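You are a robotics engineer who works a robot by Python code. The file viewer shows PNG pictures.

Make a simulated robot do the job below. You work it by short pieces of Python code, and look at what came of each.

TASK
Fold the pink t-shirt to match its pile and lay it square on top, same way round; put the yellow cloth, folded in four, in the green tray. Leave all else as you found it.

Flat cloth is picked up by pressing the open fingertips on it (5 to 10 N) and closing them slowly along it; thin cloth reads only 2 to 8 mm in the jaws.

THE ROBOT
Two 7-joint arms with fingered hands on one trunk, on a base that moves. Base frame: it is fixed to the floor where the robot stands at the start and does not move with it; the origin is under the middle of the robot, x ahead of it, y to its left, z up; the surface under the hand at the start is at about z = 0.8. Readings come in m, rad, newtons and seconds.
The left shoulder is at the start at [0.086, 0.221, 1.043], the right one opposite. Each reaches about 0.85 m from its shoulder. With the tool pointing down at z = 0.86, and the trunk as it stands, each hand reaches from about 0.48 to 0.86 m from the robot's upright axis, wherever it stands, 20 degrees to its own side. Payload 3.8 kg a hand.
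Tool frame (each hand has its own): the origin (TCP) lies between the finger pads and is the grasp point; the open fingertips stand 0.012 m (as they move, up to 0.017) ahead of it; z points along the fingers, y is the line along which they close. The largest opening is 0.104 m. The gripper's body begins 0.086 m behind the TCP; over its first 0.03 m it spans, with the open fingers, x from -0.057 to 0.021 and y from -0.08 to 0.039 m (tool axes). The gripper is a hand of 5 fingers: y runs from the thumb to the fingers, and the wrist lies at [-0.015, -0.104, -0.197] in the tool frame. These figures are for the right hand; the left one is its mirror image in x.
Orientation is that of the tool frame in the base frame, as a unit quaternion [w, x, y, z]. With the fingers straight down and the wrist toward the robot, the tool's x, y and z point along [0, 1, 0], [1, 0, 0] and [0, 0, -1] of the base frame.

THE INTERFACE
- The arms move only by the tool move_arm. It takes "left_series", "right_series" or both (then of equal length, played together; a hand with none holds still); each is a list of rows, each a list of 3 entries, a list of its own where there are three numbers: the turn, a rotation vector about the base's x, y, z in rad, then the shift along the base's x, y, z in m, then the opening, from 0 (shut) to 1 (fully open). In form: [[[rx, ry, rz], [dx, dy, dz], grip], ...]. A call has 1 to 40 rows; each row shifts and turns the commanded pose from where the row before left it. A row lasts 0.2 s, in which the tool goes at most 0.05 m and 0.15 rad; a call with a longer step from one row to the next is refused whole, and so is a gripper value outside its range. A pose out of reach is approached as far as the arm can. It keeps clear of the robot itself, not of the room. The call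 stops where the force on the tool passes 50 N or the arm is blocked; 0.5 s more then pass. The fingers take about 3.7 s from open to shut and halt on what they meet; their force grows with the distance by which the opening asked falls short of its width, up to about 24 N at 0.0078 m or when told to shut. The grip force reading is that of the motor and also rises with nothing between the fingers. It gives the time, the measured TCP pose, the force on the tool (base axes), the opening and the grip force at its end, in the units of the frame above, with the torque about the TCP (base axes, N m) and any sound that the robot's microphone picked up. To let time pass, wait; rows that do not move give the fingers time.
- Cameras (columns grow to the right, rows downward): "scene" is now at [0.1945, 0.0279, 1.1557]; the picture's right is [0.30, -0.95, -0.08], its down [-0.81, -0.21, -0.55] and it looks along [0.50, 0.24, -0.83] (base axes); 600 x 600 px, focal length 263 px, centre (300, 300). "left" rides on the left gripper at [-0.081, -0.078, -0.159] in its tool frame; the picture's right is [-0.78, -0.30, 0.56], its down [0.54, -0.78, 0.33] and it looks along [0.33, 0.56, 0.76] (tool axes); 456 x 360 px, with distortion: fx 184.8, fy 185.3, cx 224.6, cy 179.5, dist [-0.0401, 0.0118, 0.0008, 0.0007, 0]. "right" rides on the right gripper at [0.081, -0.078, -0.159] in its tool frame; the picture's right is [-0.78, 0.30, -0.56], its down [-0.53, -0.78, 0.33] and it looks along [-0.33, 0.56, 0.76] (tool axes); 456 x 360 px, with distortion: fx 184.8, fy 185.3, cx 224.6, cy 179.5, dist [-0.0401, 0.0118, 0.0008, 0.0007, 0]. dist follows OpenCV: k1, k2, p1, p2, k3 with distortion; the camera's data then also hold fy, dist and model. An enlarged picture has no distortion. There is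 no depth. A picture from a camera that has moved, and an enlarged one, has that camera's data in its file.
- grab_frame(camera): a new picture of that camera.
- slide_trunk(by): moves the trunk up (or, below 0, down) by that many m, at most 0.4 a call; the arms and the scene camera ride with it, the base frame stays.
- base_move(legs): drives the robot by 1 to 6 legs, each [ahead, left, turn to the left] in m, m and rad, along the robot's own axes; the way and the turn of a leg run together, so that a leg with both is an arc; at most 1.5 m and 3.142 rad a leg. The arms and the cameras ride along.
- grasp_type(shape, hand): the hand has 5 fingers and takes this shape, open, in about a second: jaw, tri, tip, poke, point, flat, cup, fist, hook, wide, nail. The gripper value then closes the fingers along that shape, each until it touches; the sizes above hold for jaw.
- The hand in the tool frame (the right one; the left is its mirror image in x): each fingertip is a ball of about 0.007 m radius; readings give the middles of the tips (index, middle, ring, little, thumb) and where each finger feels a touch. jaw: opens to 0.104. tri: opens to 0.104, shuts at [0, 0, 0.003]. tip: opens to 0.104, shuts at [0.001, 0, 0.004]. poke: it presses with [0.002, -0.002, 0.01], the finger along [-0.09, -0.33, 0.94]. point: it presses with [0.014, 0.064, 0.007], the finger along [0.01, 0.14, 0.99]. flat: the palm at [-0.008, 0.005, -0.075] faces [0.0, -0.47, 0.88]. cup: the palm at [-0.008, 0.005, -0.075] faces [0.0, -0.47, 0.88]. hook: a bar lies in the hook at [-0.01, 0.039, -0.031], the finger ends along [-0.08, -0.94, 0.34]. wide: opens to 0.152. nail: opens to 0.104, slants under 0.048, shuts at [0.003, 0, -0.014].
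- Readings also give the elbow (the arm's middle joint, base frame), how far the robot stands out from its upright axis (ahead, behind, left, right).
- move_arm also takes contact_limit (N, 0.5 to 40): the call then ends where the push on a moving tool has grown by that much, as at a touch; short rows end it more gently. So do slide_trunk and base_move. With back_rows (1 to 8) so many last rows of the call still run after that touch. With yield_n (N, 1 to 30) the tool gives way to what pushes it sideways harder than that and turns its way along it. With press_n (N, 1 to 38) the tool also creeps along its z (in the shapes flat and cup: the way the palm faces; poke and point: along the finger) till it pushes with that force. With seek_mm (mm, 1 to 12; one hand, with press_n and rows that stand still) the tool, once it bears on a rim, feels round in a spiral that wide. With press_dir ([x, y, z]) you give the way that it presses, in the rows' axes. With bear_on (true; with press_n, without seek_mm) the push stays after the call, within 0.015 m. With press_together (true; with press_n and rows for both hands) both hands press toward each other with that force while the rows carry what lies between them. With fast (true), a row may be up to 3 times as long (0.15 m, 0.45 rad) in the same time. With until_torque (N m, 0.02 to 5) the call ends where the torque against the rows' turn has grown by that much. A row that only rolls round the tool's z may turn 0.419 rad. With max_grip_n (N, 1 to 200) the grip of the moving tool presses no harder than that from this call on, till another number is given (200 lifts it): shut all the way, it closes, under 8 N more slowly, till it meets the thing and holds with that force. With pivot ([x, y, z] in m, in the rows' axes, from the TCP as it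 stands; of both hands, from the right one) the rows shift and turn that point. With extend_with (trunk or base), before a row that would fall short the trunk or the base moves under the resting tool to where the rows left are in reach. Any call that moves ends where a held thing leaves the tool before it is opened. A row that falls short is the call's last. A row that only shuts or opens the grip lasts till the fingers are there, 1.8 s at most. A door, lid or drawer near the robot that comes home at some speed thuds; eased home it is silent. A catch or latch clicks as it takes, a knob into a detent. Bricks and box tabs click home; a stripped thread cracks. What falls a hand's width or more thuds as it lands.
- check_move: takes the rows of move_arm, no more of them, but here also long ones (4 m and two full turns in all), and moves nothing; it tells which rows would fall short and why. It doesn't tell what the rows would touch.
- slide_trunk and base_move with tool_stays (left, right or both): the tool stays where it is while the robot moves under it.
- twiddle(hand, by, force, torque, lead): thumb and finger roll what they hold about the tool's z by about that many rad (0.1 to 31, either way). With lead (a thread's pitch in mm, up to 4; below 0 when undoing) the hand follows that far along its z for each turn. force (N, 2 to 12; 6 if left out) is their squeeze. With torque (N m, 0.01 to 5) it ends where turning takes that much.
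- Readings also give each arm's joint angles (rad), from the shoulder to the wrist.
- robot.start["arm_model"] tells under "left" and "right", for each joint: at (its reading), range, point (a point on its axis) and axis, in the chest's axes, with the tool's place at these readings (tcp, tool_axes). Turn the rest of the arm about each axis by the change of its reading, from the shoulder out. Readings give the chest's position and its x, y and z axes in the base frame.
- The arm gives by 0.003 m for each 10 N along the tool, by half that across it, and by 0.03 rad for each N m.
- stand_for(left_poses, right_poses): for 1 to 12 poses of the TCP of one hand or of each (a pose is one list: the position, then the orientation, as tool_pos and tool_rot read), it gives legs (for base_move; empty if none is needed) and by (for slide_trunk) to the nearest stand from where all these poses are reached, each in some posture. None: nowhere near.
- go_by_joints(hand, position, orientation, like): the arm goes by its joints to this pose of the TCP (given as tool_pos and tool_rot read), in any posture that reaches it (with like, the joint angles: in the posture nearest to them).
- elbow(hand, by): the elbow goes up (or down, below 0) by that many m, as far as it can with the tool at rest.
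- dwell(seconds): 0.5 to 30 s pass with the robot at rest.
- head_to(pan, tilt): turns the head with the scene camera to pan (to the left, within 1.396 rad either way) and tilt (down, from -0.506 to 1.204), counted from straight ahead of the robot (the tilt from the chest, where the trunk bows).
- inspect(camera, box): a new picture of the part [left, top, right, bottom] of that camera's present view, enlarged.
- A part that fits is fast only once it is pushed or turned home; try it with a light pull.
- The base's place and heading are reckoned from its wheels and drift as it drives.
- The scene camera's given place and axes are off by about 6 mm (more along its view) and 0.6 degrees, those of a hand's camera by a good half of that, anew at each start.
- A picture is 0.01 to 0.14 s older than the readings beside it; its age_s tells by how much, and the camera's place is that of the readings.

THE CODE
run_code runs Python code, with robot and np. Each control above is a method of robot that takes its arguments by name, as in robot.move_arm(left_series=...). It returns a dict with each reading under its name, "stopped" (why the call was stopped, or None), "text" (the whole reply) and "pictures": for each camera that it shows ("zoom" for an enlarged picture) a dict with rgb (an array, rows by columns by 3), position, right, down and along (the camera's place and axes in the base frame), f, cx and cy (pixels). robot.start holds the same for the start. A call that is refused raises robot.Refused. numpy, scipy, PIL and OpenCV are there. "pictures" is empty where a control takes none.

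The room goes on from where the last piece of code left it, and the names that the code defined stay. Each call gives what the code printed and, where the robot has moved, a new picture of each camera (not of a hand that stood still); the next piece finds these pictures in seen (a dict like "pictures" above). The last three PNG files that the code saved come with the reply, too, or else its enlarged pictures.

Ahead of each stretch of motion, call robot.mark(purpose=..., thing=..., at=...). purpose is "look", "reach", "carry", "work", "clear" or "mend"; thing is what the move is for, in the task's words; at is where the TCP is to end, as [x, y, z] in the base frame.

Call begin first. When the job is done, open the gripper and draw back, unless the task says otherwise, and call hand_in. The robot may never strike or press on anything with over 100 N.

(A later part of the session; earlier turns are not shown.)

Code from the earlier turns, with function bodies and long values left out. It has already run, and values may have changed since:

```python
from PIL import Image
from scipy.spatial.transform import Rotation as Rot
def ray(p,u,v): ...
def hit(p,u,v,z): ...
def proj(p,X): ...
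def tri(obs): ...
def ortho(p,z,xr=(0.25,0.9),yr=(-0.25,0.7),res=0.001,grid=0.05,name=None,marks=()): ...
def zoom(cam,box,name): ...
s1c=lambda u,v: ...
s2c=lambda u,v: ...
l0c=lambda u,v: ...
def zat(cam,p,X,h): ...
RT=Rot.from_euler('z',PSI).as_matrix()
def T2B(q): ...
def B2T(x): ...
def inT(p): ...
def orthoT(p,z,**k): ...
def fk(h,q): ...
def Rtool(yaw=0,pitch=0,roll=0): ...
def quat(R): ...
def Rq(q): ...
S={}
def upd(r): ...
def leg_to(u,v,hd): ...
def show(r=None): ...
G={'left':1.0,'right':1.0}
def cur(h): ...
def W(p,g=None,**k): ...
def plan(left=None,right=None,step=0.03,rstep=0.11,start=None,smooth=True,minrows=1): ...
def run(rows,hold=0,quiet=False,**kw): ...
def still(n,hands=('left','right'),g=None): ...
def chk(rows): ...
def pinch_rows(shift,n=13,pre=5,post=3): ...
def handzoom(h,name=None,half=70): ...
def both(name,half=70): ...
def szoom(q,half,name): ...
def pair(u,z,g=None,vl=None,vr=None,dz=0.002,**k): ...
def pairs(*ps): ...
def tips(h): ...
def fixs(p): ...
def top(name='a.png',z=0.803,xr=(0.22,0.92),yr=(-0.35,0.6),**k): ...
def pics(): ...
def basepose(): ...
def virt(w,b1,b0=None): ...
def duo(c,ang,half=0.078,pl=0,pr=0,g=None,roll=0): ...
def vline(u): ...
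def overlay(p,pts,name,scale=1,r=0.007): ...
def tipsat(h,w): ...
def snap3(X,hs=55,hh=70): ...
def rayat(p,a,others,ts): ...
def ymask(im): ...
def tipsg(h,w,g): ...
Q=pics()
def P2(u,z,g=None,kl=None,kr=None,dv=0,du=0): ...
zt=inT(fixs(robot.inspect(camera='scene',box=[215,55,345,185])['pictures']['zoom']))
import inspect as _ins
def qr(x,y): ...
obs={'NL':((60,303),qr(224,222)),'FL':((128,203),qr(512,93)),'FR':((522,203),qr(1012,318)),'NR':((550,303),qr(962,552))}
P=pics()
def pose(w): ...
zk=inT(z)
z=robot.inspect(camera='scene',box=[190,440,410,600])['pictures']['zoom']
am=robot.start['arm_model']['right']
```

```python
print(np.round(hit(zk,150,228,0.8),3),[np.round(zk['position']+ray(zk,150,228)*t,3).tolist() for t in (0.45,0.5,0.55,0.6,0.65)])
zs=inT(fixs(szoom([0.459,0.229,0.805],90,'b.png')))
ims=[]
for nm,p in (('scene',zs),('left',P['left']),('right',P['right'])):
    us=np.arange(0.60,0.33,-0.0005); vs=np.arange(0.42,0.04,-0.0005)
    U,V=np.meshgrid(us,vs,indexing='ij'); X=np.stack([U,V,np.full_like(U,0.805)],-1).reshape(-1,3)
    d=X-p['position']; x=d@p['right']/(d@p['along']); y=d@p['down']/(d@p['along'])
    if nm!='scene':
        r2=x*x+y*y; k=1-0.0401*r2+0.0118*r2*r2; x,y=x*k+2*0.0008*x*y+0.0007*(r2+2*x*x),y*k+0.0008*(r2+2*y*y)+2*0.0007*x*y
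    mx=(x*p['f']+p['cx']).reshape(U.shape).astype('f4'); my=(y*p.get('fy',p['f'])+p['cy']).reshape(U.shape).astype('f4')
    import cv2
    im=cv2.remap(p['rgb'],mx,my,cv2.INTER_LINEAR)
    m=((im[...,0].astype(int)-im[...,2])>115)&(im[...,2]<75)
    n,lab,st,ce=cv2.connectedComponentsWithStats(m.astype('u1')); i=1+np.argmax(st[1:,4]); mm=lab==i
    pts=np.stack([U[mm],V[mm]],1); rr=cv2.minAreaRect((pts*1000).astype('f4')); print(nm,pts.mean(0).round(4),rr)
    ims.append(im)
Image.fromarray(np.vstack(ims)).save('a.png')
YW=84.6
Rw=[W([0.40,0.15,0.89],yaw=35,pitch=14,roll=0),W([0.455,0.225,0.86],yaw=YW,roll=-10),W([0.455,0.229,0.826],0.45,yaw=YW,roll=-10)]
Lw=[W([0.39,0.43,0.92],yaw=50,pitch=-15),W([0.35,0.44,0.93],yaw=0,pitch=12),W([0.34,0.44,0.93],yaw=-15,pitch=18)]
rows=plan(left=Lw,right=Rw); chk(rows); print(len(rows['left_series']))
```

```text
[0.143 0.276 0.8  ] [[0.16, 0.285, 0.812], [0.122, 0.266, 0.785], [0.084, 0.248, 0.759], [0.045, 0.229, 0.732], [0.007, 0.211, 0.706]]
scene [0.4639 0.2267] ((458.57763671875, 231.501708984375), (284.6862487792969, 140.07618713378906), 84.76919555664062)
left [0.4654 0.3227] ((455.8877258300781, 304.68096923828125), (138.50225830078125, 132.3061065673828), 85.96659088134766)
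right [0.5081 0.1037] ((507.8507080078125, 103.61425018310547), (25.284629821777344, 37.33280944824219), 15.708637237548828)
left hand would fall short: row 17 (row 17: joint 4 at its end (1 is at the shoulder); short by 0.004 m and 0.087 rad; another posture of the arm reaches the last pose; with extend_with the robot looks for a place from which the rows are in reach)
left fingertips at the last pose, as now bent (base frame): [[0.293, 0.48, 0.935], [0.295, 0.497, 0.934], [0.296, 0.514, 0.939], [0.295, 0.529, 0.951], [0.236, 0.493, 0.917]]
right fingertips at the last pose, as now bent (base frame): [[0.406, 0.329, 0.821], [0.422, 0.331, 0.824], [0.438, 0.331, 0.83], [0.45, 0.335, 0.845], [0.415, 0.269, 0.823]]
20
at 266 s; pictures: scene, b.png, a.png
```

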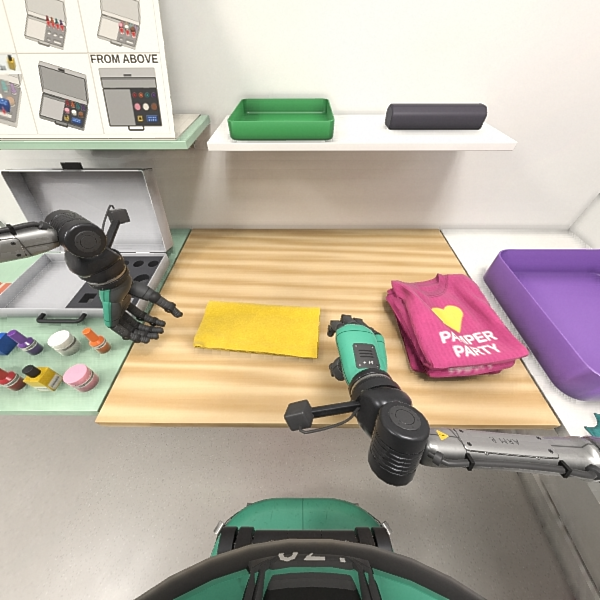

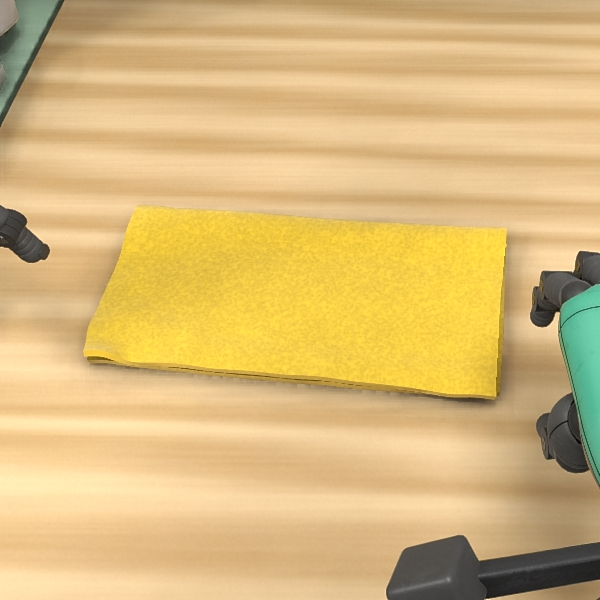

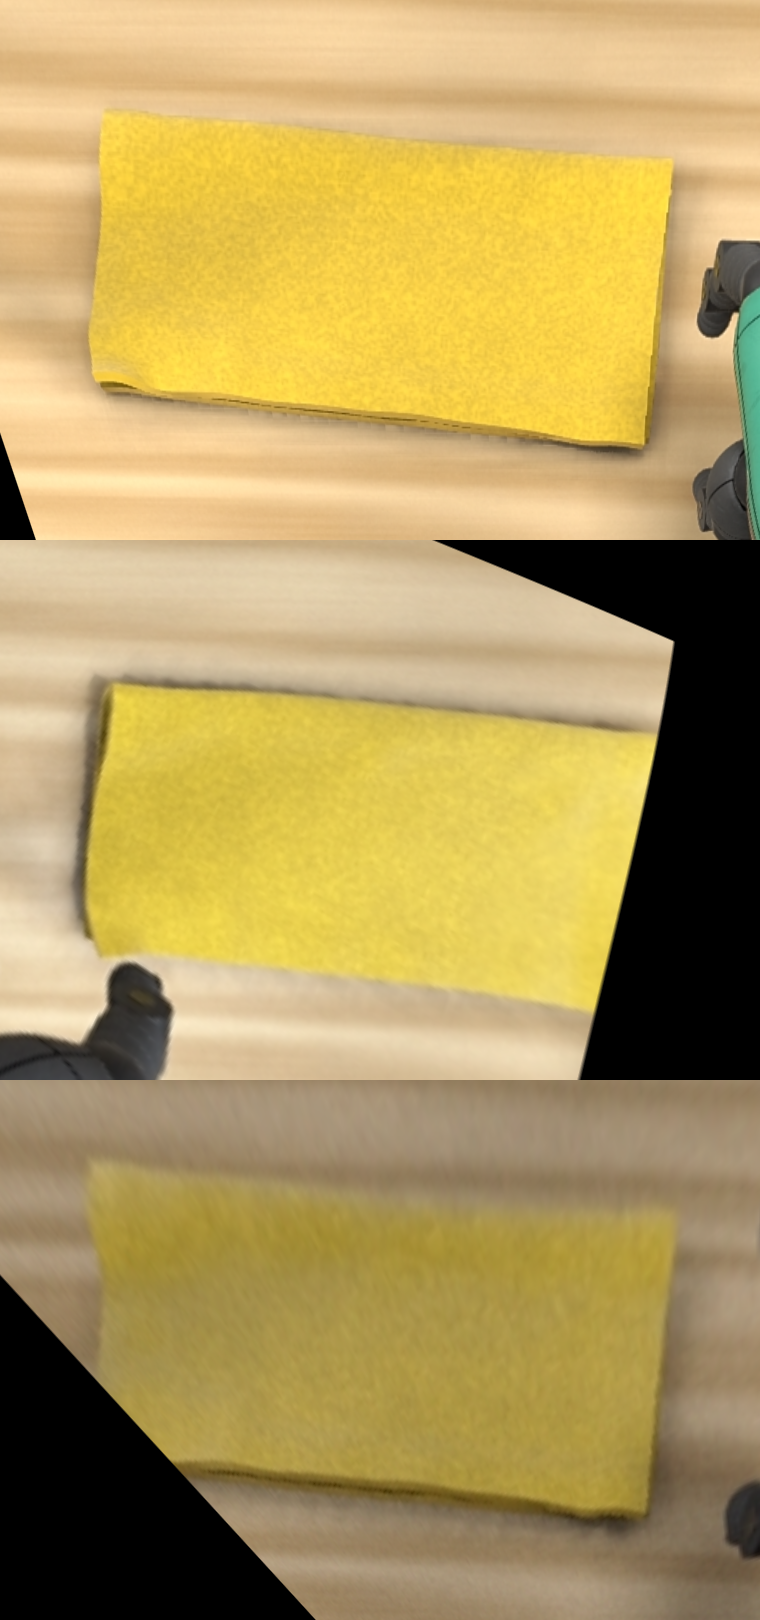

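```python
Rw=[W([0.40,0.15,0.885],yaw=38,pitch=14,roll=-2),W([0.453,0.222,0.858],yaw=YW-6,roll=-9),W([0.457,0.2305,0.822],0.45,yaw=YW,roll=-9)]
Lw=[W([0.41,0.43,0.92],yaw=52,pitch=-16),W([0.40,0.445,0.935],yaw=10,pitch=10),W([0.40,0.445,0.935],yaw=0,pitch=15)]
rows=plan(left=Lw,right=Rw); t=robot.check_move(**rows)['text']; print(t)
if 'short' not in t:
    robot.mark(purpose='reach',thing='yellow cloth',at=list(map(float,T2B([0.457,0.2305,0.822]))))
    r=run(rows)
    both('a.png',half=110); top('b.png',z=0.805,xr=(0.3,0.62),yr=(0.03,0.43),res=0.0005)
```

```text
every row is in reach
left fingertips at the last pose, as now bent (base frame): [[0.353, 0.502, 0.938], [0.351, 0.519, 0.937], [0.348, 0.536, 0.942], [0.343, 0.55, 0.954], [0.294, 0.5, 0.923]]
right fingertips at the last pose, as now bent (base frame): [[0.407, 0.331, 0.817], [0.424, 0.333, 0.819], [0.44, 0.333, 0.826], [0.452, 0.337, 0.84], [0.417, 0.271, 0.819]]
rows 17
stopped: None t 270.1
left T [0.3999 0.4452 0.9339] F [0.2, -0.4, 0.0] open 0.0445 gf 0.0 q [1.995, 1.738, -2.175, 2.403, 0.531, -0.817, 1.086] elbow [-0.02  0.65  1.16]
right T [0.4571 0.231  0.8221] F [0.1, -0.3, 0.0] open 0.0445 gf 0.1 q [1.346, 0.307, -1.595, 1.408, 1.405, -0.754, -0.464] elbow [ 0.27 -0.15  1.08]
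["left joints allow a turn about the tool's z of: [3.84, -1.92]", "right joints allow a turn about the tool's z of: [2.618, -1.222]"]
at 270 s; pictures: scene, right, left, a.png, b.png
```

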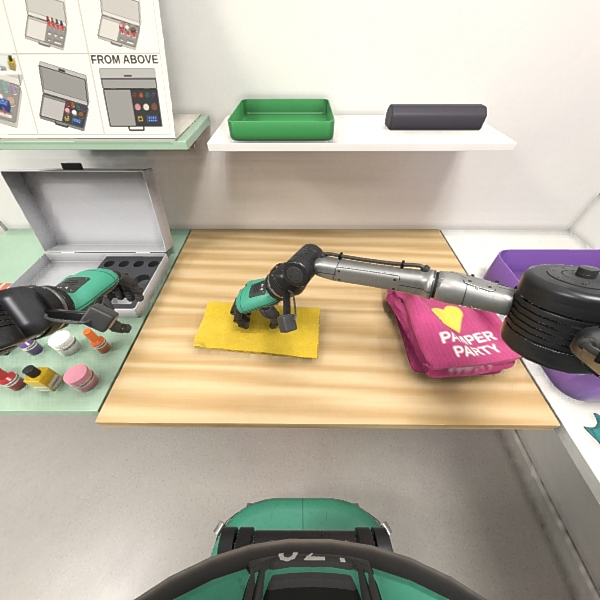

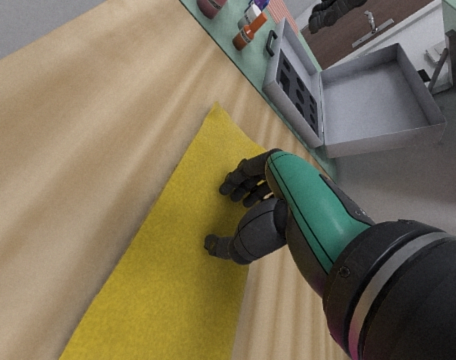

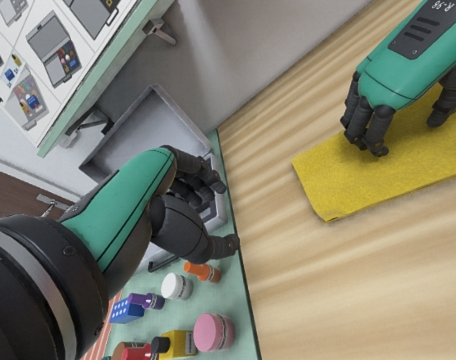

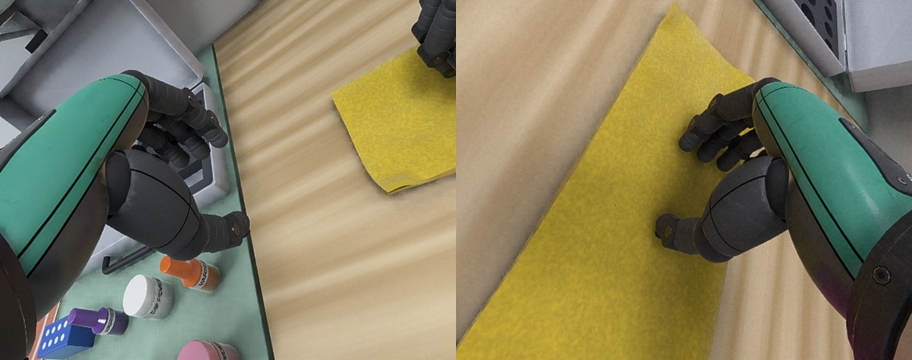

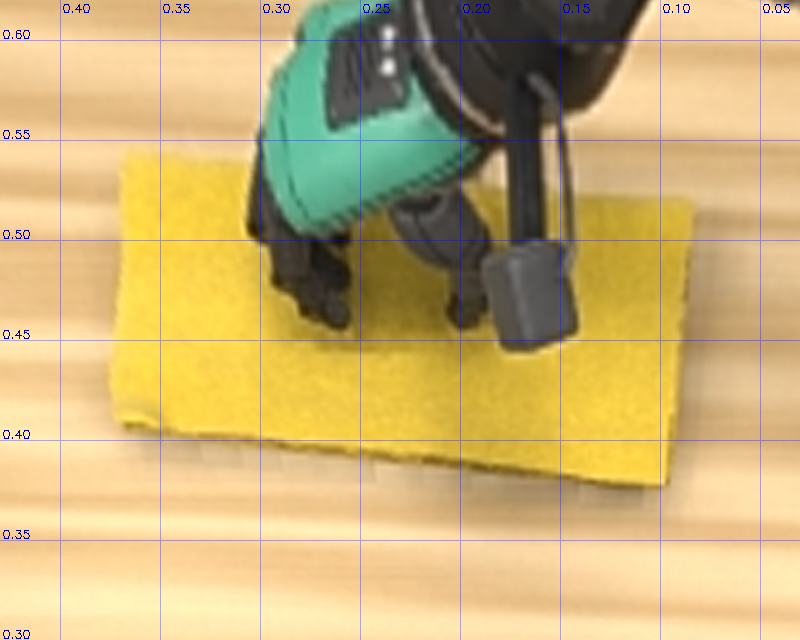

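```python
robot.mark(purpose='reach',thing='yellow cloth',at=list(map(float,T2B([0.457,0.232,0.814]))))
rows=pinch_rows({'right':[0,0.001,0]},n=14,pre=5,post=3)
r=run(rows,press_n=8)
print(r['text'][:1500])
handzoom('right','a.png',half=100); szoom([0.459,0.229,0.815],90,'b.png')
z=robot.inspect(camera='left',box=[266,80,456,230])['pictures']['zoom']; Image.fromarray(z['rgb']).save('c.png')
```

```text
rows 22
stopped: None t 275.3
left T [0.3988 0.4446 0.9348] F [-0.1, 0.2, 0.2] open 0.0445 gf 0.0 q [1.995, 1.737, -2.173, 2.405, 0.529, -0.819, 1.086] elbow [-0.02  0.65  1.16]
right T [0.4597 0.2333 0.8164] F [-0.9, -0.1, 9.4] open 0.0097 gf 24.6 q [1.33, 0.293, -1.59, 1.381, 1.407, -0.74, -0.485] elbow [ 0.27 -0.14  1.08]
["right joints allow a turn about the tool's z of: [2.618, -1.047]"]
time: 275.3
left_tool_pos: [0.3217, 0.5032, 0.9348]
left_tool_rot: [0.084, 0.642, 0.755, 0.103]
left_contact_force: [-0.1, 0.2, 0.2]
left_mean force: [-0.02, 0.14, 0.08]
left_moment: [-0.04, -0.01, -0.01]
left_opening: 0.0445
left_grasp_force: 0.0
left_shape: jaw
left_fingertips: [[-0.0065, 0.03, 0.0045], [0.0105, 0.03, 0.0047], [0.0282, 0.0312, 0.0001], [0.0437, 0.0314, -0.0122], [0.0013, -0.0309, 0.0032]]
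left_joint angles: [1.995, 1.737, -2.173, 2.405, 0.529, -0.819, 1.086]
left_elbow: [-0.121, 0.636, 1.1562]
right_tool_pos: [0.416, 0.3045, 0.8164]
right_tool_rot: [0.078, -0.031, 0.996, 0.004]
right_contact_force: [-0.9, -0.1, 9.4]
right_mean force: [-0.25, 0.29, 8.99]
right_moment: [0.09, 0.04, 0.01]
right_opening: 0.0097
right_grasp_force: 24.6
right_shape: jaw
right_fingertips: [[0.0056, 0.0144, 0.0041], [-0.0112, 0.013, 0.0034], [-0.0278, 0.0077, 0.0011], [-0.0413, 0.0091, -0.0122], [0.0009, -0.0058, 0.001]]
right_joint angles: [1.33, 0.293, -1.59, 1.381, 1.407, -0.74, -0.485]
right_elbow: [0.286, -0.1, 1.0801]
right joints allow a turn about the tool's z of: [2.618, -1.047]
trunk travel left (down, up): [-0.255, 0.201]
robot x, y, heading: [-0.0625, 0.1251, 0.155]
stands out: [0.56, 0.37, 0.58, 0.34]
chest position: [-0.0637, 0.1259, 1.1831]
chest axes: [[0.9823, 0.1537, -0.1068], [-0.1546, 0.988, 0.0], [0.1055, 0.0165, 0.9943]]
head pan, tilt: [0.002, 0.719]
at 275 s; pictures: scene, right, a.png, b.png, c.png
```

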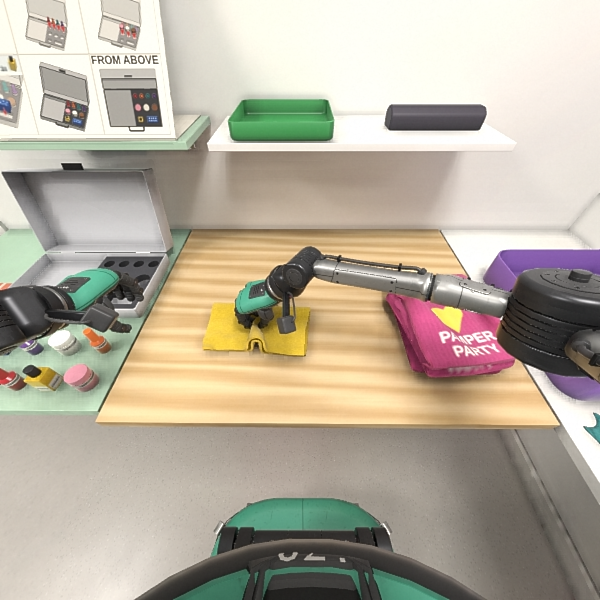

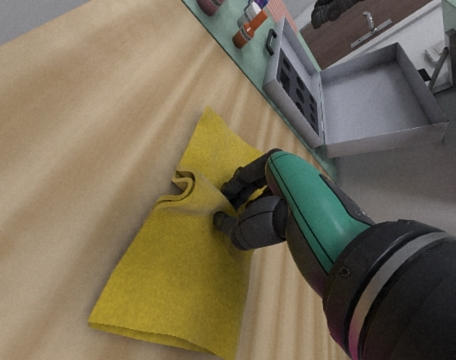

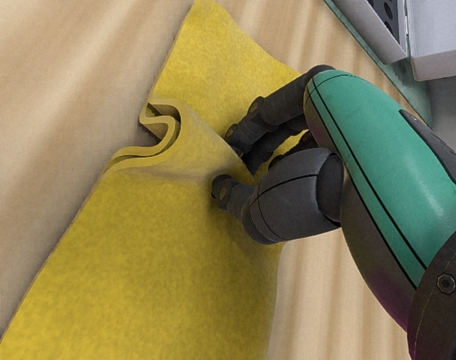

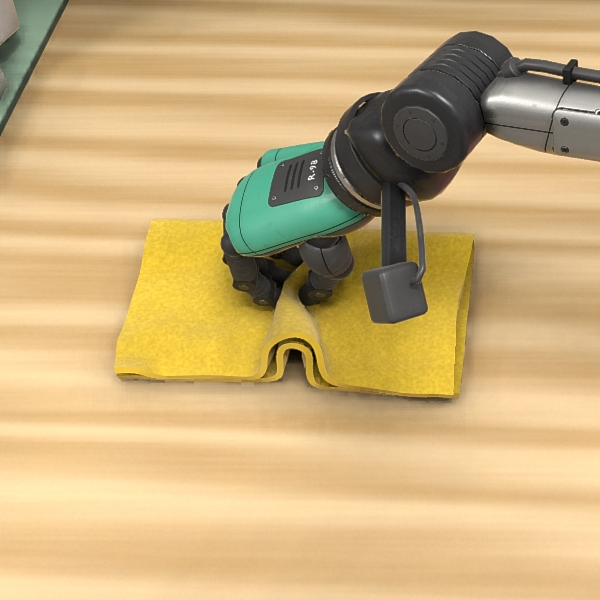

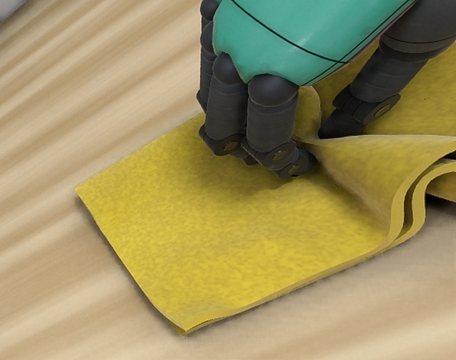

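```python
robot.mark(purpose='work',thing='yellow cloth',at=list(map(float,T2B([0.459,0.233,0.885]))))
r=run(plan(right=[W([0.4595,0.233,0.885],yaw=YW,roll=-9)],step=0.012))
handzoom('right','a.png',half=110); szoom([0.459,0.229,0.84],80,'b.png')
z=robot.inspect(camera='left',box=[236,50,456,224])['pictures']['zoom']; Image.fromarray(z['rgb']).save('c.png')
```

```text
rows 6
stopped: None t 277.0
left T [0.3997 0.445  0.9342] F [0.2, 0.4, 0.1] open 0.0445 gf 0.1 q [1.995, 1.738, -2.173, 2.405, 0.531, -0.819, 1.086] elbow [-0.02  0.65  1.16]
right T [0.46   0.2313 0.8804] F [-0.1, -0.5, -0.5] open 0.0082 gf 23.7 q [1.417, 0.332, -1.529, 1.482, 1.426, -0.853, -0.417] elbow [ 0.27 -0.16  1.11]
["right joints allow a turn about the tool's z of: [2.967, -1.222]"]
at 277 s; pictures: scene, right, a.png, b.png, c.png
```

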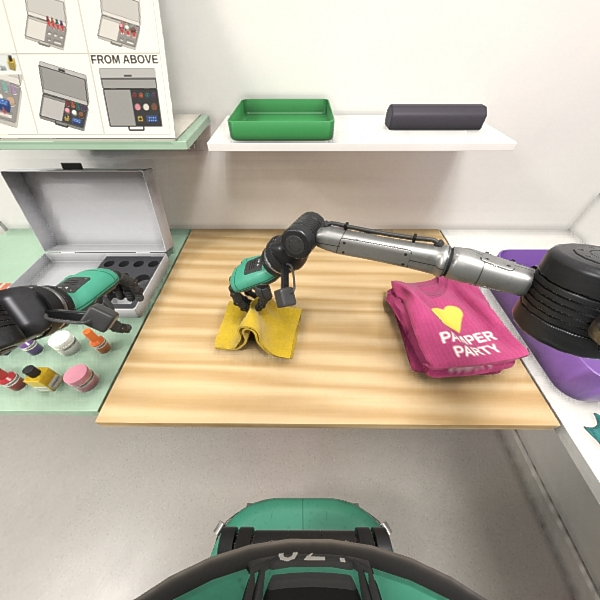

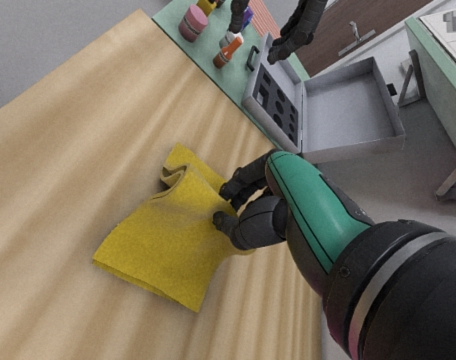

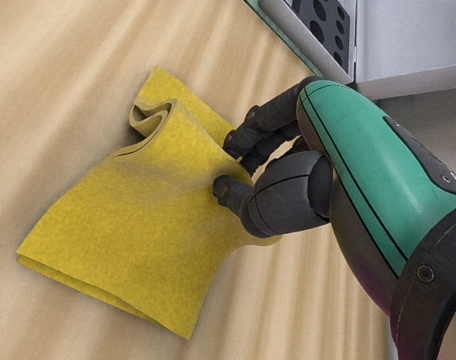

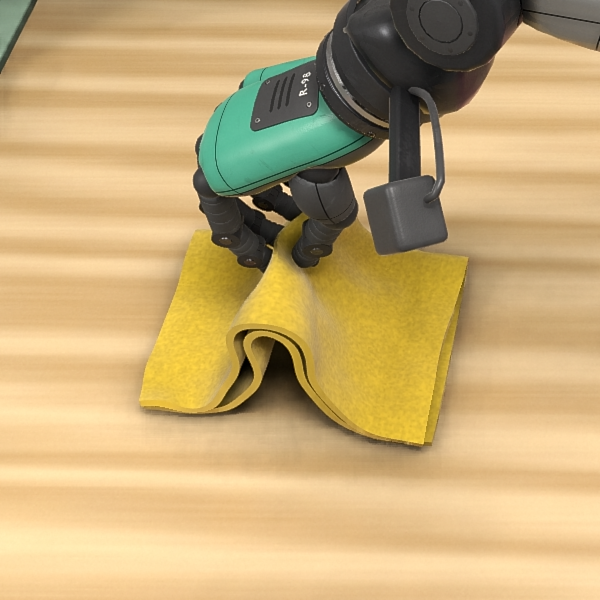

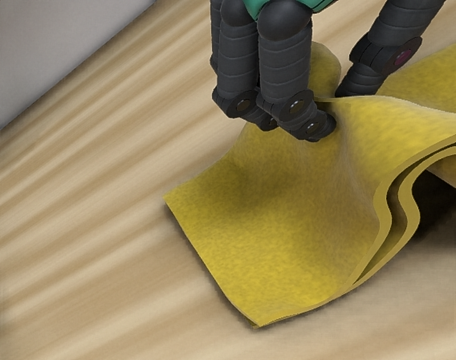

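```python
show(S); print(basepose(),G)
am=robot.start['arm_model']['right']
from scipy.optimize import least_squares
def fkc(q):
    p=np.array(am['tcp'],float); R=np.array(am['tool_axes'],float).T
    for i in range(6,-1,-1):
        Ri=Rot.from_rotvec(np.array(am['axis'][i])*(q[i]-am['at'][i])).as_matrix(); o=np.array(am['point'][i])
        p=Ri@(p-o)+o; R=Ri@R
    return p,R
C=np.array(S['chest axes']).T; cp=np.array(S['chest position'])
p,R=fkc(S['right_joint angles']); print(B2T(C@p+cp),cur('right')[0],np.degrees((Rot.from_matrix(RT.T@C@R)*Rot.from_matrix(cur('right')[1]).inv()).magnitude()))
lo,hi=np.array(am['range']).T
def ik(w,b,dz=0.2,dx=0.0,tilt=6,q0=None):
    Cb=(Rot.from_euler('z',b[2],degrees=True)*Rot.from_euler('y',tilt,degrees=True)).as_matrix()
    c=np.array([b[0],b[1],1.183+dz])+Rot.from_euler('z',b[2],degrees=True).apply([dx,0,0])
    q0=np.array(S['right_joint angles']) if q0 is None else q0
    def res(q):
        p,R=fkc(q); return np.r_[(Cb@p+c-w[0])*10,Rot.from_matrix(Cb@R@w[1].T).as_rotvec()*2,(q-q0)*0.002]
    s=least_squares(res,np.clip(q0,lo+1e-3,hi-1e-3),bounds=(lo,hi)); return s.x,np.linalg.norm(s.fun[:3])/10
for b in ((0.07,0.22,0),(0.05,0.24,20),(0.04,0.24,30),(0.03,0.22,40)):
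    for roll in (-9,-15):
        out=[ik(w,b) for w in (W([0.768,0.235,1.32],yaw=90,roll=roll),W([0.768,0.235,1.26],yaw=90,roll=roll),W([0.768,0.115,1.155],yaw=90,pitch=30,roll=roll))]
        print(b,roll,[(round(e,3),round(q[3],2)) for q,e in out])
```

```text
stopped: None t 277.0
left T [0.3997 0.445  0.9342] F [0.2, 0.4, 0.1] open 0.0445 gf 0.1 q [1.995, 1.738, -2.173, 2.405, 0.531, -0.819, 1.086] elbow [-0.02  0.65  1.16]
right T [0.46   0.2313 0.8804] F [-0.1, -0.5, -0.5] open 0.0082 gf 23.7 q [1.417, 0.332, -1.529, 1.482, 1.426, -0.853, -0.417] elbow [ 0.27 -0.16  1.11]
(np.float64(-0.041461844255394974), np.float64(0.13355588894145165), np.float64(-0.41915417547224043)) {'left': 0.45, 'right': 0.0}
[0.459  0.2318 0.8803] [0.46   0.2313 0.8804] 0.1504758086739363
(0.07, 0.22, 0) -9 [(np.float64(0.021), np.float64(0.19)), (np.float64(0.017), np.float64(0.19)), (np.float64(0.015), np.float64(0.19))]
(0.07, 0.22, 0) -15 [(np.float64(0.012), np.float64(0.19)), (np.float64(0.008), np.float64(0.19)), (np.float64(0.006), np.float64(0.19))]
(0.05, 0.24, 20) -9 [(np.float64(0.0), np.float64(0.58)), (np.float64(0.0), np.float64(0.73)), (np.float64(0.0), np.float64(0.59))]
(0.05, 0.24, 20) -15 [(np.float64(0.0), np.float64(0.84)), (np.float64(0.0), np.float64(0.94)), (np.float64(0.0), np.float64(0.83))]
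(0.04, 0.24, 30) -9 [(np.float64(0.0), np.float64(0.87)), (np.float64(0.0), np.float64(0.97)), (np.float64(0.0), np.float64(0.8))]
(0.04, 0.24, 30) -15 [(np.float64(0.0), np.float64(1.05)), (np.float64(0.0), np.float64(1.13)), (np.float64(0.0), np.float64(0.98))]
(0.03, 0.22, 40) -9 [(np.float64(0.0), np.float64(1.03)), (np.float64(0.0), np.float64(1.11)), (np.float64(0.0), np.float64(0.94))]
(0.03, 0.22, 40) -15 [(np.float64(0.0), np.float64(1.18)), (np.float64(0.0), np.float64(1.25)), (np.float64(0.0), np.float64(1.1))]
at 277 s; pictures: none, as the robot has not moved
```

```python
robot.mark(purpose='carry',thing='yellow cloth',at=list(map(float,T2B([0.46,0.231,1.07]))))
r=upd(robot.slide_trunk(by=0.19)); show(r); print(r['chest position'],r['chest axes'],r['trunk travel left (down, up)'],basepose())
c=cur('right')[0]
handzoom('right','a.png',half=120); zs=szoom(c-[0,0,0.05],90,'b.png')
z=robot.inspect(camera='left',box=[176,30,456,251])['pictures']['zoom']; Image.fromarray(z['rgb']).save('c.png')
```

```text
stopped: None t 280.0
left T [0.4    0.4452 1.1224] F [0.2, 0.3, 0.3] open 0.0445 gf 0.0 q [0.965, 1.6, -1.281, 2.293, 0.51, -0.768, 1.197] elbow [-0.01  0.65  1.37]
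right T [0.46   0.2312 1.0681] F [0.1, -0.4, -0.3] open 0.0082 gf 23.7 q [1.009, 0.192, -1.096, 1.318, 1.169, -1.107, -0.635] elbow [ 0.22 -0.12  1.23]
[-0.0931, 0.1218, 1.3763] [[0.988, 0.1546, -0.0009], [-0.1546, 0.988, -0.0002], [0.0009, 0.0003, 1.0]] [-0.445, 0.011] (np.float64(-0.041461844255394974), np.float64(0.13355588894145165), np.float64(-0.41915417547224043))
at 281 s; pictures: scene, right, left, a.png, b.png, c.png
```

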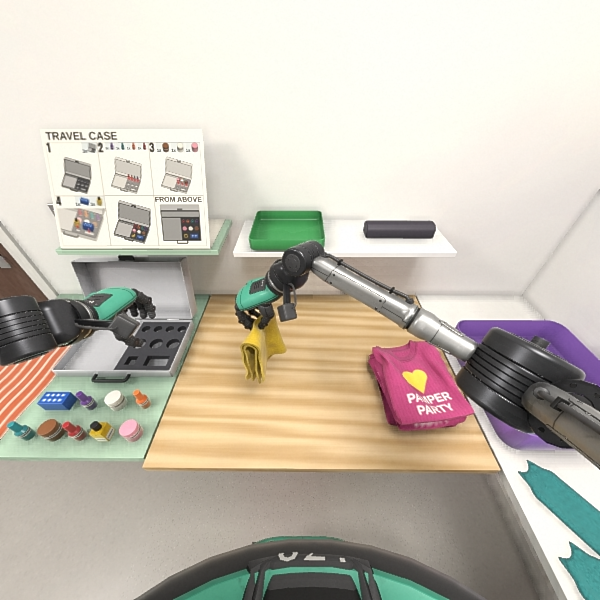

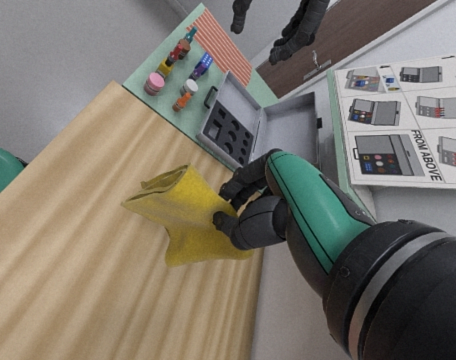

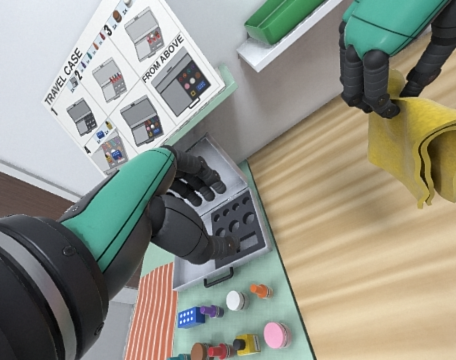

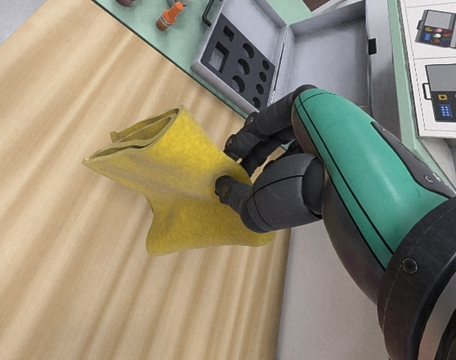

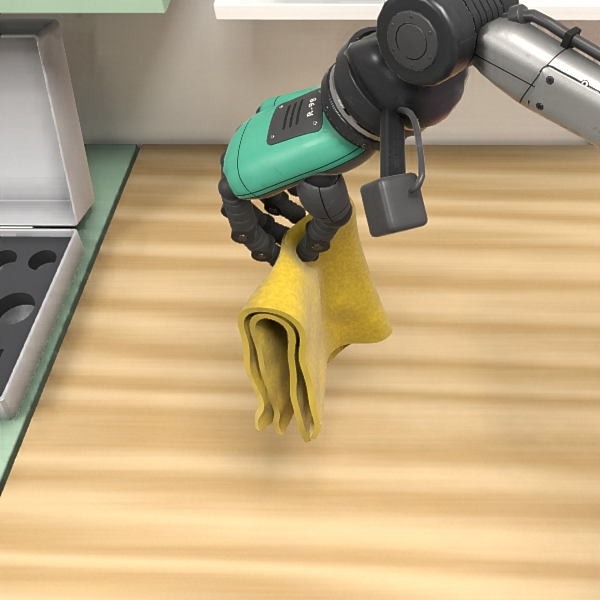

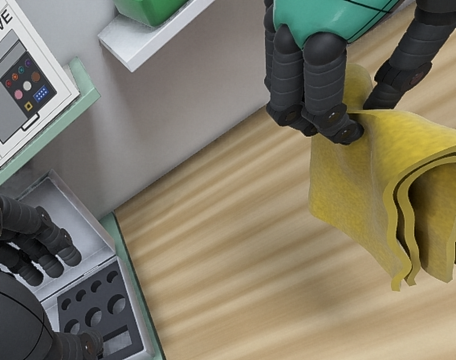

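```python
P=pics()
zt2=inT(fixs(szoom([0.77,0.167,1.15],55,'a.png')))
zs=inT(fixs(szoom(c-[0,0,0.06],50,'b.png')))
zr=robot.inspect(camera='right',box=[105,150,270,280])['pictures']['zoom']
zl=robot.inspect(camera='left',box=[291,80,456,210])['pictures']['zoom']
Image.fromarray(np.hstack([zl['rgb'],zr['rgb']])).resize((1824,720),Image.LANCZOS).save('c.png')
zr=inT(zr); zl=inT(zl)
print(P['scene']['position'])
for (px,py) in ((302,536),(302,542)):
    print((px,py),[np.round(hit(P['scene'],px,py,z),3).tolist() for z in (0.25,0.8,1.0,1.3)])
```

```text
[0.0462 0.1344 1.5142]
(302, 536) [[0.187, 0.129, 0.25], [0.126, 0.131, 0.8], [0.103, 0.132, 1.0], [0.07, 0.133, 1.3]]
(302, 542) [[0.171, 0.129, 0.25], [0.117, 0.131, 0.8], [0.097, 0.132, 1.0], [0.067, 0.133, 1.3]]
at 286 s; pictures: a.png, b.png, c.png
```

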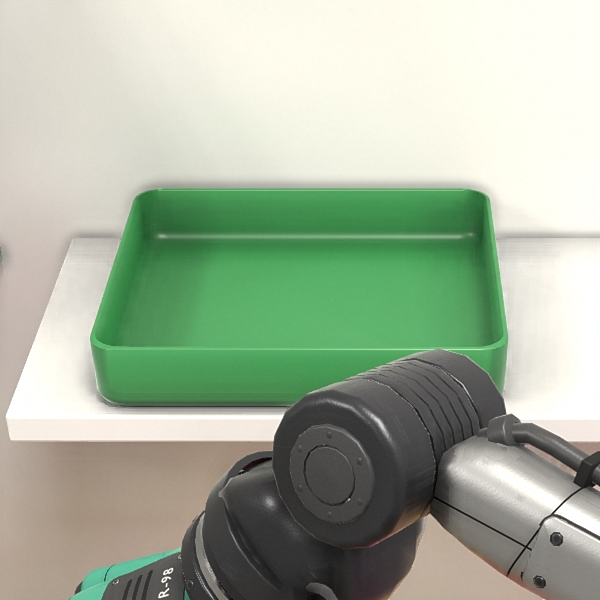

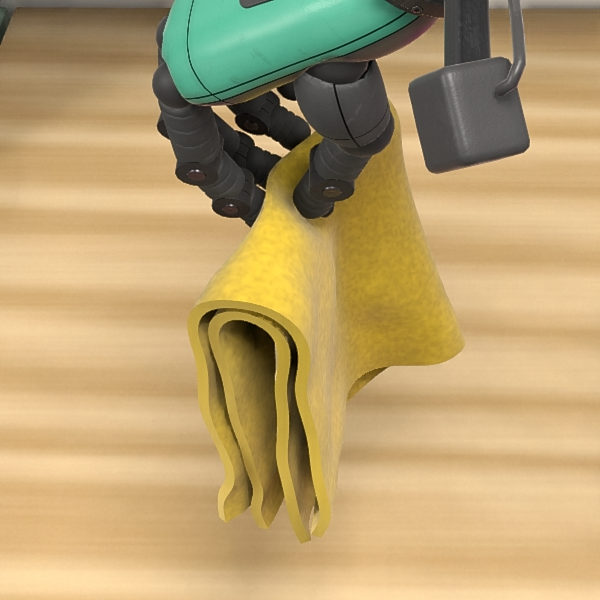

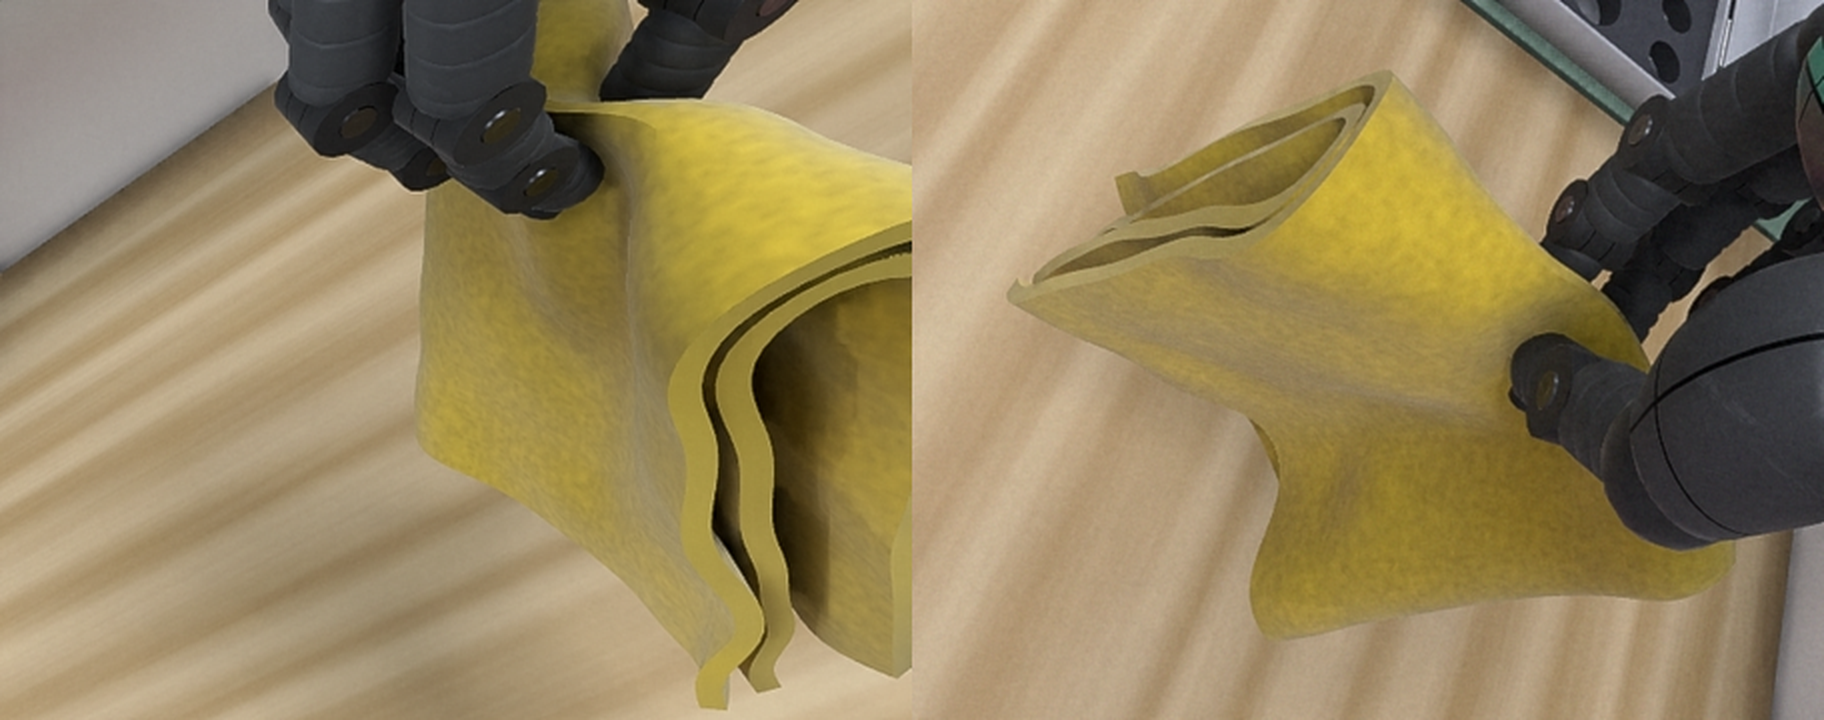

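```python
for k,a,b in (('front rim',(300,306),(300,350)),('far rim',(325,201),(312,189)),('front bottom',(200,396),(200,406)),('far floor',(325,266),(312,236))):
    da=ray(zt,*a); db=ray(zt2,*b); A=np.array([[da[0],-db[0]],[da[2],-db[2]]]); t=np.linalg.solve(A,(zt2['position']-zt['position'])[[0,2]]); print(k,np.round(zt['position']+t[0]*da,4))
for zr_ in (1.165,):
    for nm,pp in (('L',[(91,338),(134,197)]),('R',[(508,338),(490,197)]),('F',[(110,350),(485,350)]),('B',[(155,189),(470,189)])):
        print(nm,[np.round(hit(zt2,*q,zr_),4).tolist() for q in pp])
def R_(x,y): return (zr,(x-912)/2,y/2)
def L_(x,y): return (zl,x/2,y/2)
c=cur('right')[0]
for nm,o in (('near-bottom thumb side',[(zs,317,536),R_(1010,297)]),('near-bottom finger side',[(zs,223,521),R_(1120,177),L_(710,707)]),('far-bottom thumb side',[(zs,463,350),R_(1268,637)]),('near top',[(zs,240,301),R_(1392,72)]),('far top',[(zs,392,102),R_(1732,570)])):
    X,e=tri(o); print(nm,np.round(X-c,3),e)
```

```text
front rim [0.6795 0.1703 1.1651]
far rim [0.8735 0.1667 1.1645]
front bottom [0.6848 0.2163 1.1305]
far floor [0.8687 0.1677 1.1374]
L [[0.6923, 0.2727, 1.165], [0.8616, 0.2716, 1.165]]
R [[0.6911, 0.0647, 1.165], [0.8602, 0.0627, 1.165]]
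F [[0.6802, 0.2616, 1.165], [0.6791, 0.0769, 1.165]]
B [[0.8729, 0.2605, 1.165], [0.8716, 0.0738, 1.165]]
near-bottom thumb side [-0.071 -0.004 -0.126] [[-0.9, -0.2], [-0.7, 0.7]]
near-bottom finger side [-0.064  0.035 -0.125] [[-1.5, -0.8], [-4.6, 0.2], [-3.9, -2.6]]
far-bottom thumb side [ 0.039 -0.057 -0.149] [[-2.8, 0.3], [-0.8, 2.5]]
near top [-0.067  0.01   0.023] [[-6.8, -10.6], [-14.3, 4.2]]
far top [-0.014 -0.043  0.062] [[-0.1, 0.3], [0.2, 0.3]]
at 286 s; pictures: none, as the robot has not moved
```

```python
print('finger-side far corner ray',[np.round(hit(zl,420/2,440/2,c[2]+dz)-c,3).tolist() for dz in (-0.13,-0.14,-0.15)])
print('far top ray',[np.round(hit(zs,392,102,c[2]+dz)-c,3).tolist() for dz in (0.0,0.01,0.02,0.03)])
WS=[W([0.60,0.17,1.335],yaw=20,pitch=28,roll=-9),W([0.81,0.168,1.335],yaw=14,pitch=32,roll=-9),W([0.81,0.168,1.28],yaw=14,pitch=32,roll=-9),W([0.72,0.168,1.18],yaw=10,pitch=28,roll=-9),W([0.66,0.16,1.25],yaw=10,pitch=28,roll=-9)]
for b in ((0.045,0.22,0),(0.05,0.26,0),(0.045,0.23,10),(0.04,0.23,15)):
    out=[];q0=None
    for w in WS:
        q0,e=ik(w,b,dz=0.193,dx=-0.031,tilt=0,q0=q0); out.append((round(float(e),3),round(float(q0[3]),2)))
    print(b,out,np.round(q0,2))
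```

```text
finger-side far corner ray [[0.041, 0.028, -0.13], [0.048, 0.024, -0.14], [0.055, 0.021, -0.15]]
far top ray [[0.05, -0.035, 0.0], [0.04, -0.036, 0.01], [0.029, -0.037, 0.02], [0.019, -0.039, 0.03]]
(0.045, 0.22, 0) [(0.0, 1.96), (0.0, 0.88), (0.0, 0.92), (0.0, 1.41), (0.0, 1.74)] [ 0.85  0.28 -0.69  1.74  0.05 -1.32  0.55]
(0.05, 0.26, 0) [(0.0, 2.02), (0.0, 1.0), (0.0, 1.03), (0.0, 1.5), (0.0, 1.81)] [ 0.79  0.35 -0.6   1.81  0.1  -1.3   0.49]
(0.045, 0.23, 10) [(0.0, 2.12), (0.0, 1.2), (0.0, 1.23), (0.0, 1.63), (0.0, 1.92)] [ 0.7   0.45 -0.5   1.92  0.04 -1.4   0.54]
(0.04, 0.23, 15) [(0.0, 2.17), (0.0, 1.29), (0.0, 1.32), (0.0, 1.7), (0.0, 1.98)] [ 0.62  0.49 -0.38  1.98  0.02 -1.42  0.51]
at 286 s; pictures: none, as the robot has not moved
```

```python
z=robot.inspect(camera='scene',box=[0,360,300,600])['pictures']['zoom']; Image.fromarray(z['rgb']).save('a.png')
b1=(0.05,0.25,0)
print(leg_to(*b1))
WS=[W([0.56,0.26,1.22],yaw=55,pitch=20,roll=-9),W([0.60,0.19,1.32],yaw=15,pitch=42,roll=-9),W([0.70,0.168,1.335],yaw=10,pitch=50,roll=-9),W([0.83,0.168,1.29],yaw=10,pitch=50,roll=-9),W([0.72,0.168,1.18],yaw=10,pitch=28,roll=-9)]
chk(plan(right=[virt(w,b1) for w in WS]))
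```

```text
[0.09103550588891964, 0.11677814180227361, 0.007315620435472653]
every row is in reach
right fingertips at the last pose, as now bent (base frame): [[0.622, 0.158, 1.183], [0.627, 0.141, 1.186], [0.624, 0.123, 1.189], [0.623, 0.109, 1.201], [0.607, 0.147, 1.178]]
at 289 s; pictures: scene, a.png
```

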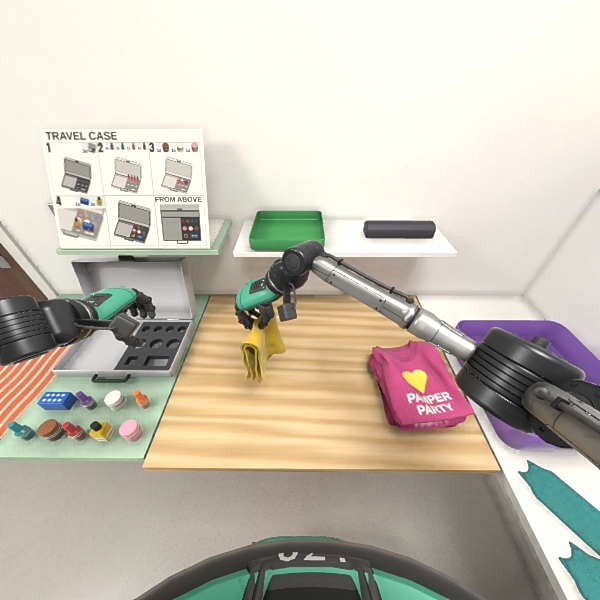

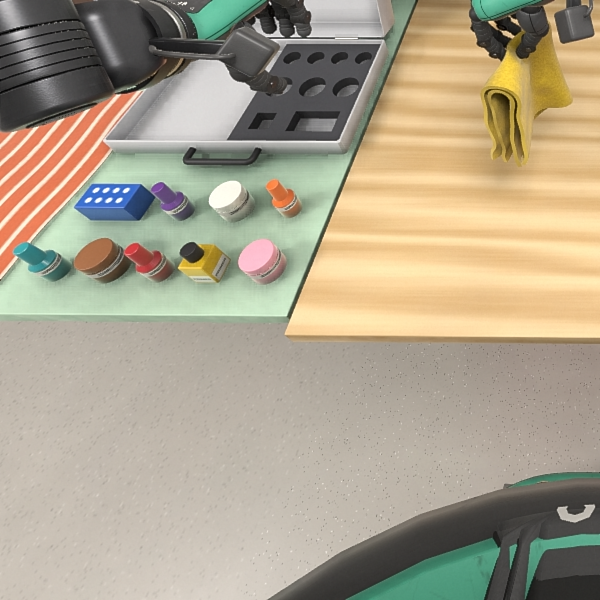

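```python
robot.mark(purpose='carry',thing='yellow cloth',at=list(map(float,T2B([0.76,0.168,1.335]))))
r=upd(robot.base_move(legs=[leg_to(*b1)])); show(r); print(basepose())
if not r['stopped'] and r['right_opening']>0.005:
    WS=[W([0.55,0.29,1.20],yaw=55,pitch=18,roll=-9),W([0.585,0.205,1.315],yaw=20,pitch=40,roll=-9),W([0.67,0.172,1.335],yaw=10,pitch=50,roll=-9),W([0.76,0.168,1.335],yaw=10,pitch=50,roll=-9)]
    rows=plan(right=WS,step=0.022,rstep=0.085); t=robot.check_move(**rows)['text']; print(t)
    if 'short' not in t: r=run(rows,hold=2)
c=cur('right')[0]
zs=inT(fixs(szoom([0.78,0.168,1.23],75,'b.png')))
zr=inT(handzoom('right','a.png',half=125))
```

```text
stopped: None t 291.0
left T [0.4886 0.5647 1.1237] F [0.3, 0.5, -0.2] open 0.0445 gf 0.1 q [0.967, 1.602, -1.279, 2.297, 0.51, -0.771, 1.196] elbow [0.08 0.76 1.37]
right T [0.5501 0.3511 1.0697] F [-0.3, -0.3, -0.4] open 0.0082 gf 24.1 q [1.012, 0.192, -1.096, 1.319, 1.171, -1.114, -0.63] elbow [ 0.31 -0.    1.23]
(np.float64(0.04923310316949424), np.float64(0.25114486168803446), np.float64(0.2683951786847481))
every row is in reach
right fingertips at the last pose, as now bent (base frame): [[0.732, 0.298, 1.342], [0.736, 0.281, 1.344], [0.733, 0.263, 1.343], [0.727, 0.248, 1.353], [0.719, 0.288, 1.33]]
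rows 27
stopped: None t 296.8
left T [0.4878 0.5636 1.1243] F [0.2, 0.0, 0.3] open 0.0445 gf 0.1 q [0.969, 1.604, -1.279, 2.299, 0.511, -0.771, 1.196] elbow [0.08 0.76 1.37]
right T [0.7589 0.168  1.3349] F [0.2, -0.5, -0.2] open 0.0074 gf 24.0 q [1.016, 0.328, -0.747, 1.492, -0.117, -0.878, 0.766] elbow [ 0.31 -0.05  1.25]
["right joints allow a turn about the tool's z of: [1.92, -2.094]"]
at 298 s; pictures: scene, right, left, b.png, a.png
```

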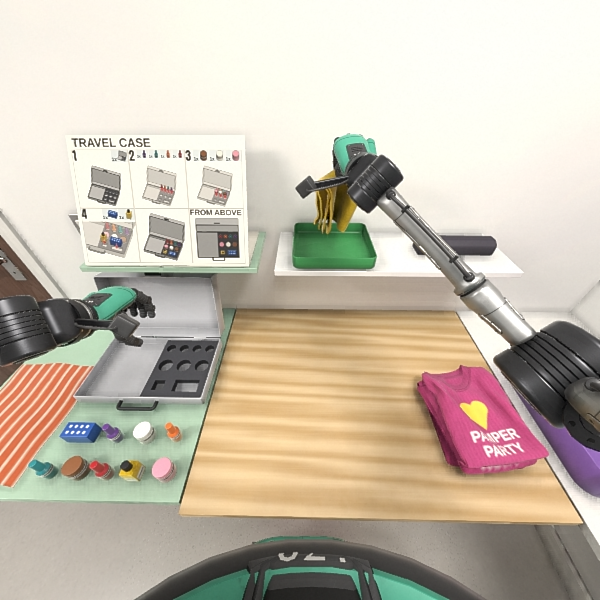

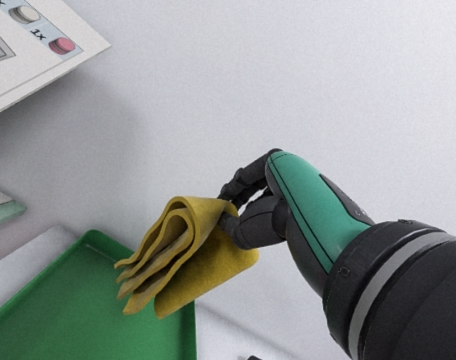

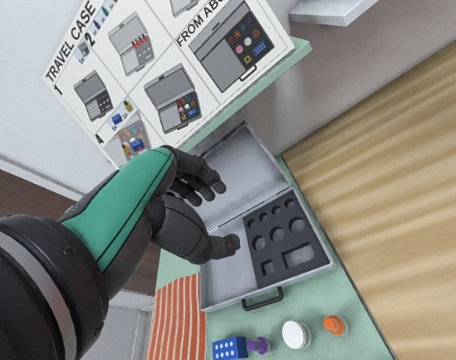

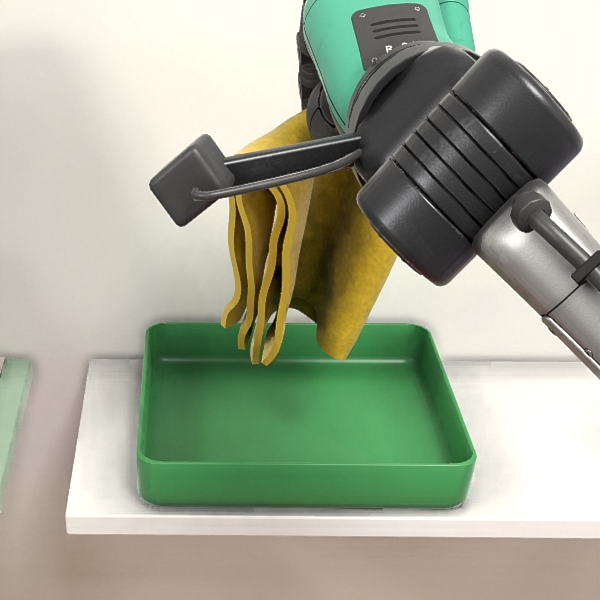

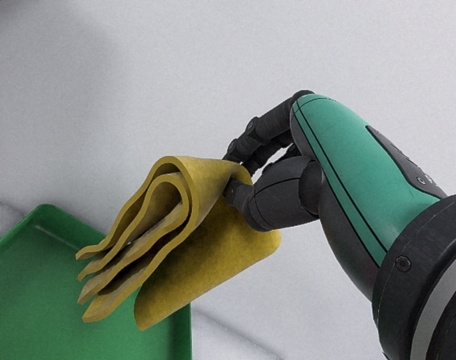

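```python
zr=robot.inspect(camera='right',box=[85,180,275,330])['pictures']['zoom']; Image.fromarray(zr['rgb']).resize((1368,1080),Image.LANCZOS).save('a.png'); zr=inT(zr)
zs2=inT(fixs(szoom([0.77,0.175,1.25],40,'b.png')))
for nm,pp in (('L',[(137,452),(146,331)]),('R',[(475,455),(426,331)]),('F',[(160,464),(455,466)]),('B',[(165,323),(410,324)])):
    print(nm,[np.round(hit(zs,*q,1.165),4).tolist() for q in pp])
show(robot.grab_frame(camera='right')) if False else None
```

```text
L [[0.6959, 0.2734, 1.165], [0.8613, 0.2716, 1.165]]
R [[0.6934, 0.0655, 1.165], [0.8621, 0.0659, 1.165]]
F [[0.6824, 0.259, 1.165], [0.681, 0.0802, 1.165]]
B [[0.8746, 0.2578, 1.165], [0.8736, 0.0758, 1.165]]
at 299 s; pictures: a.png, b.png
```

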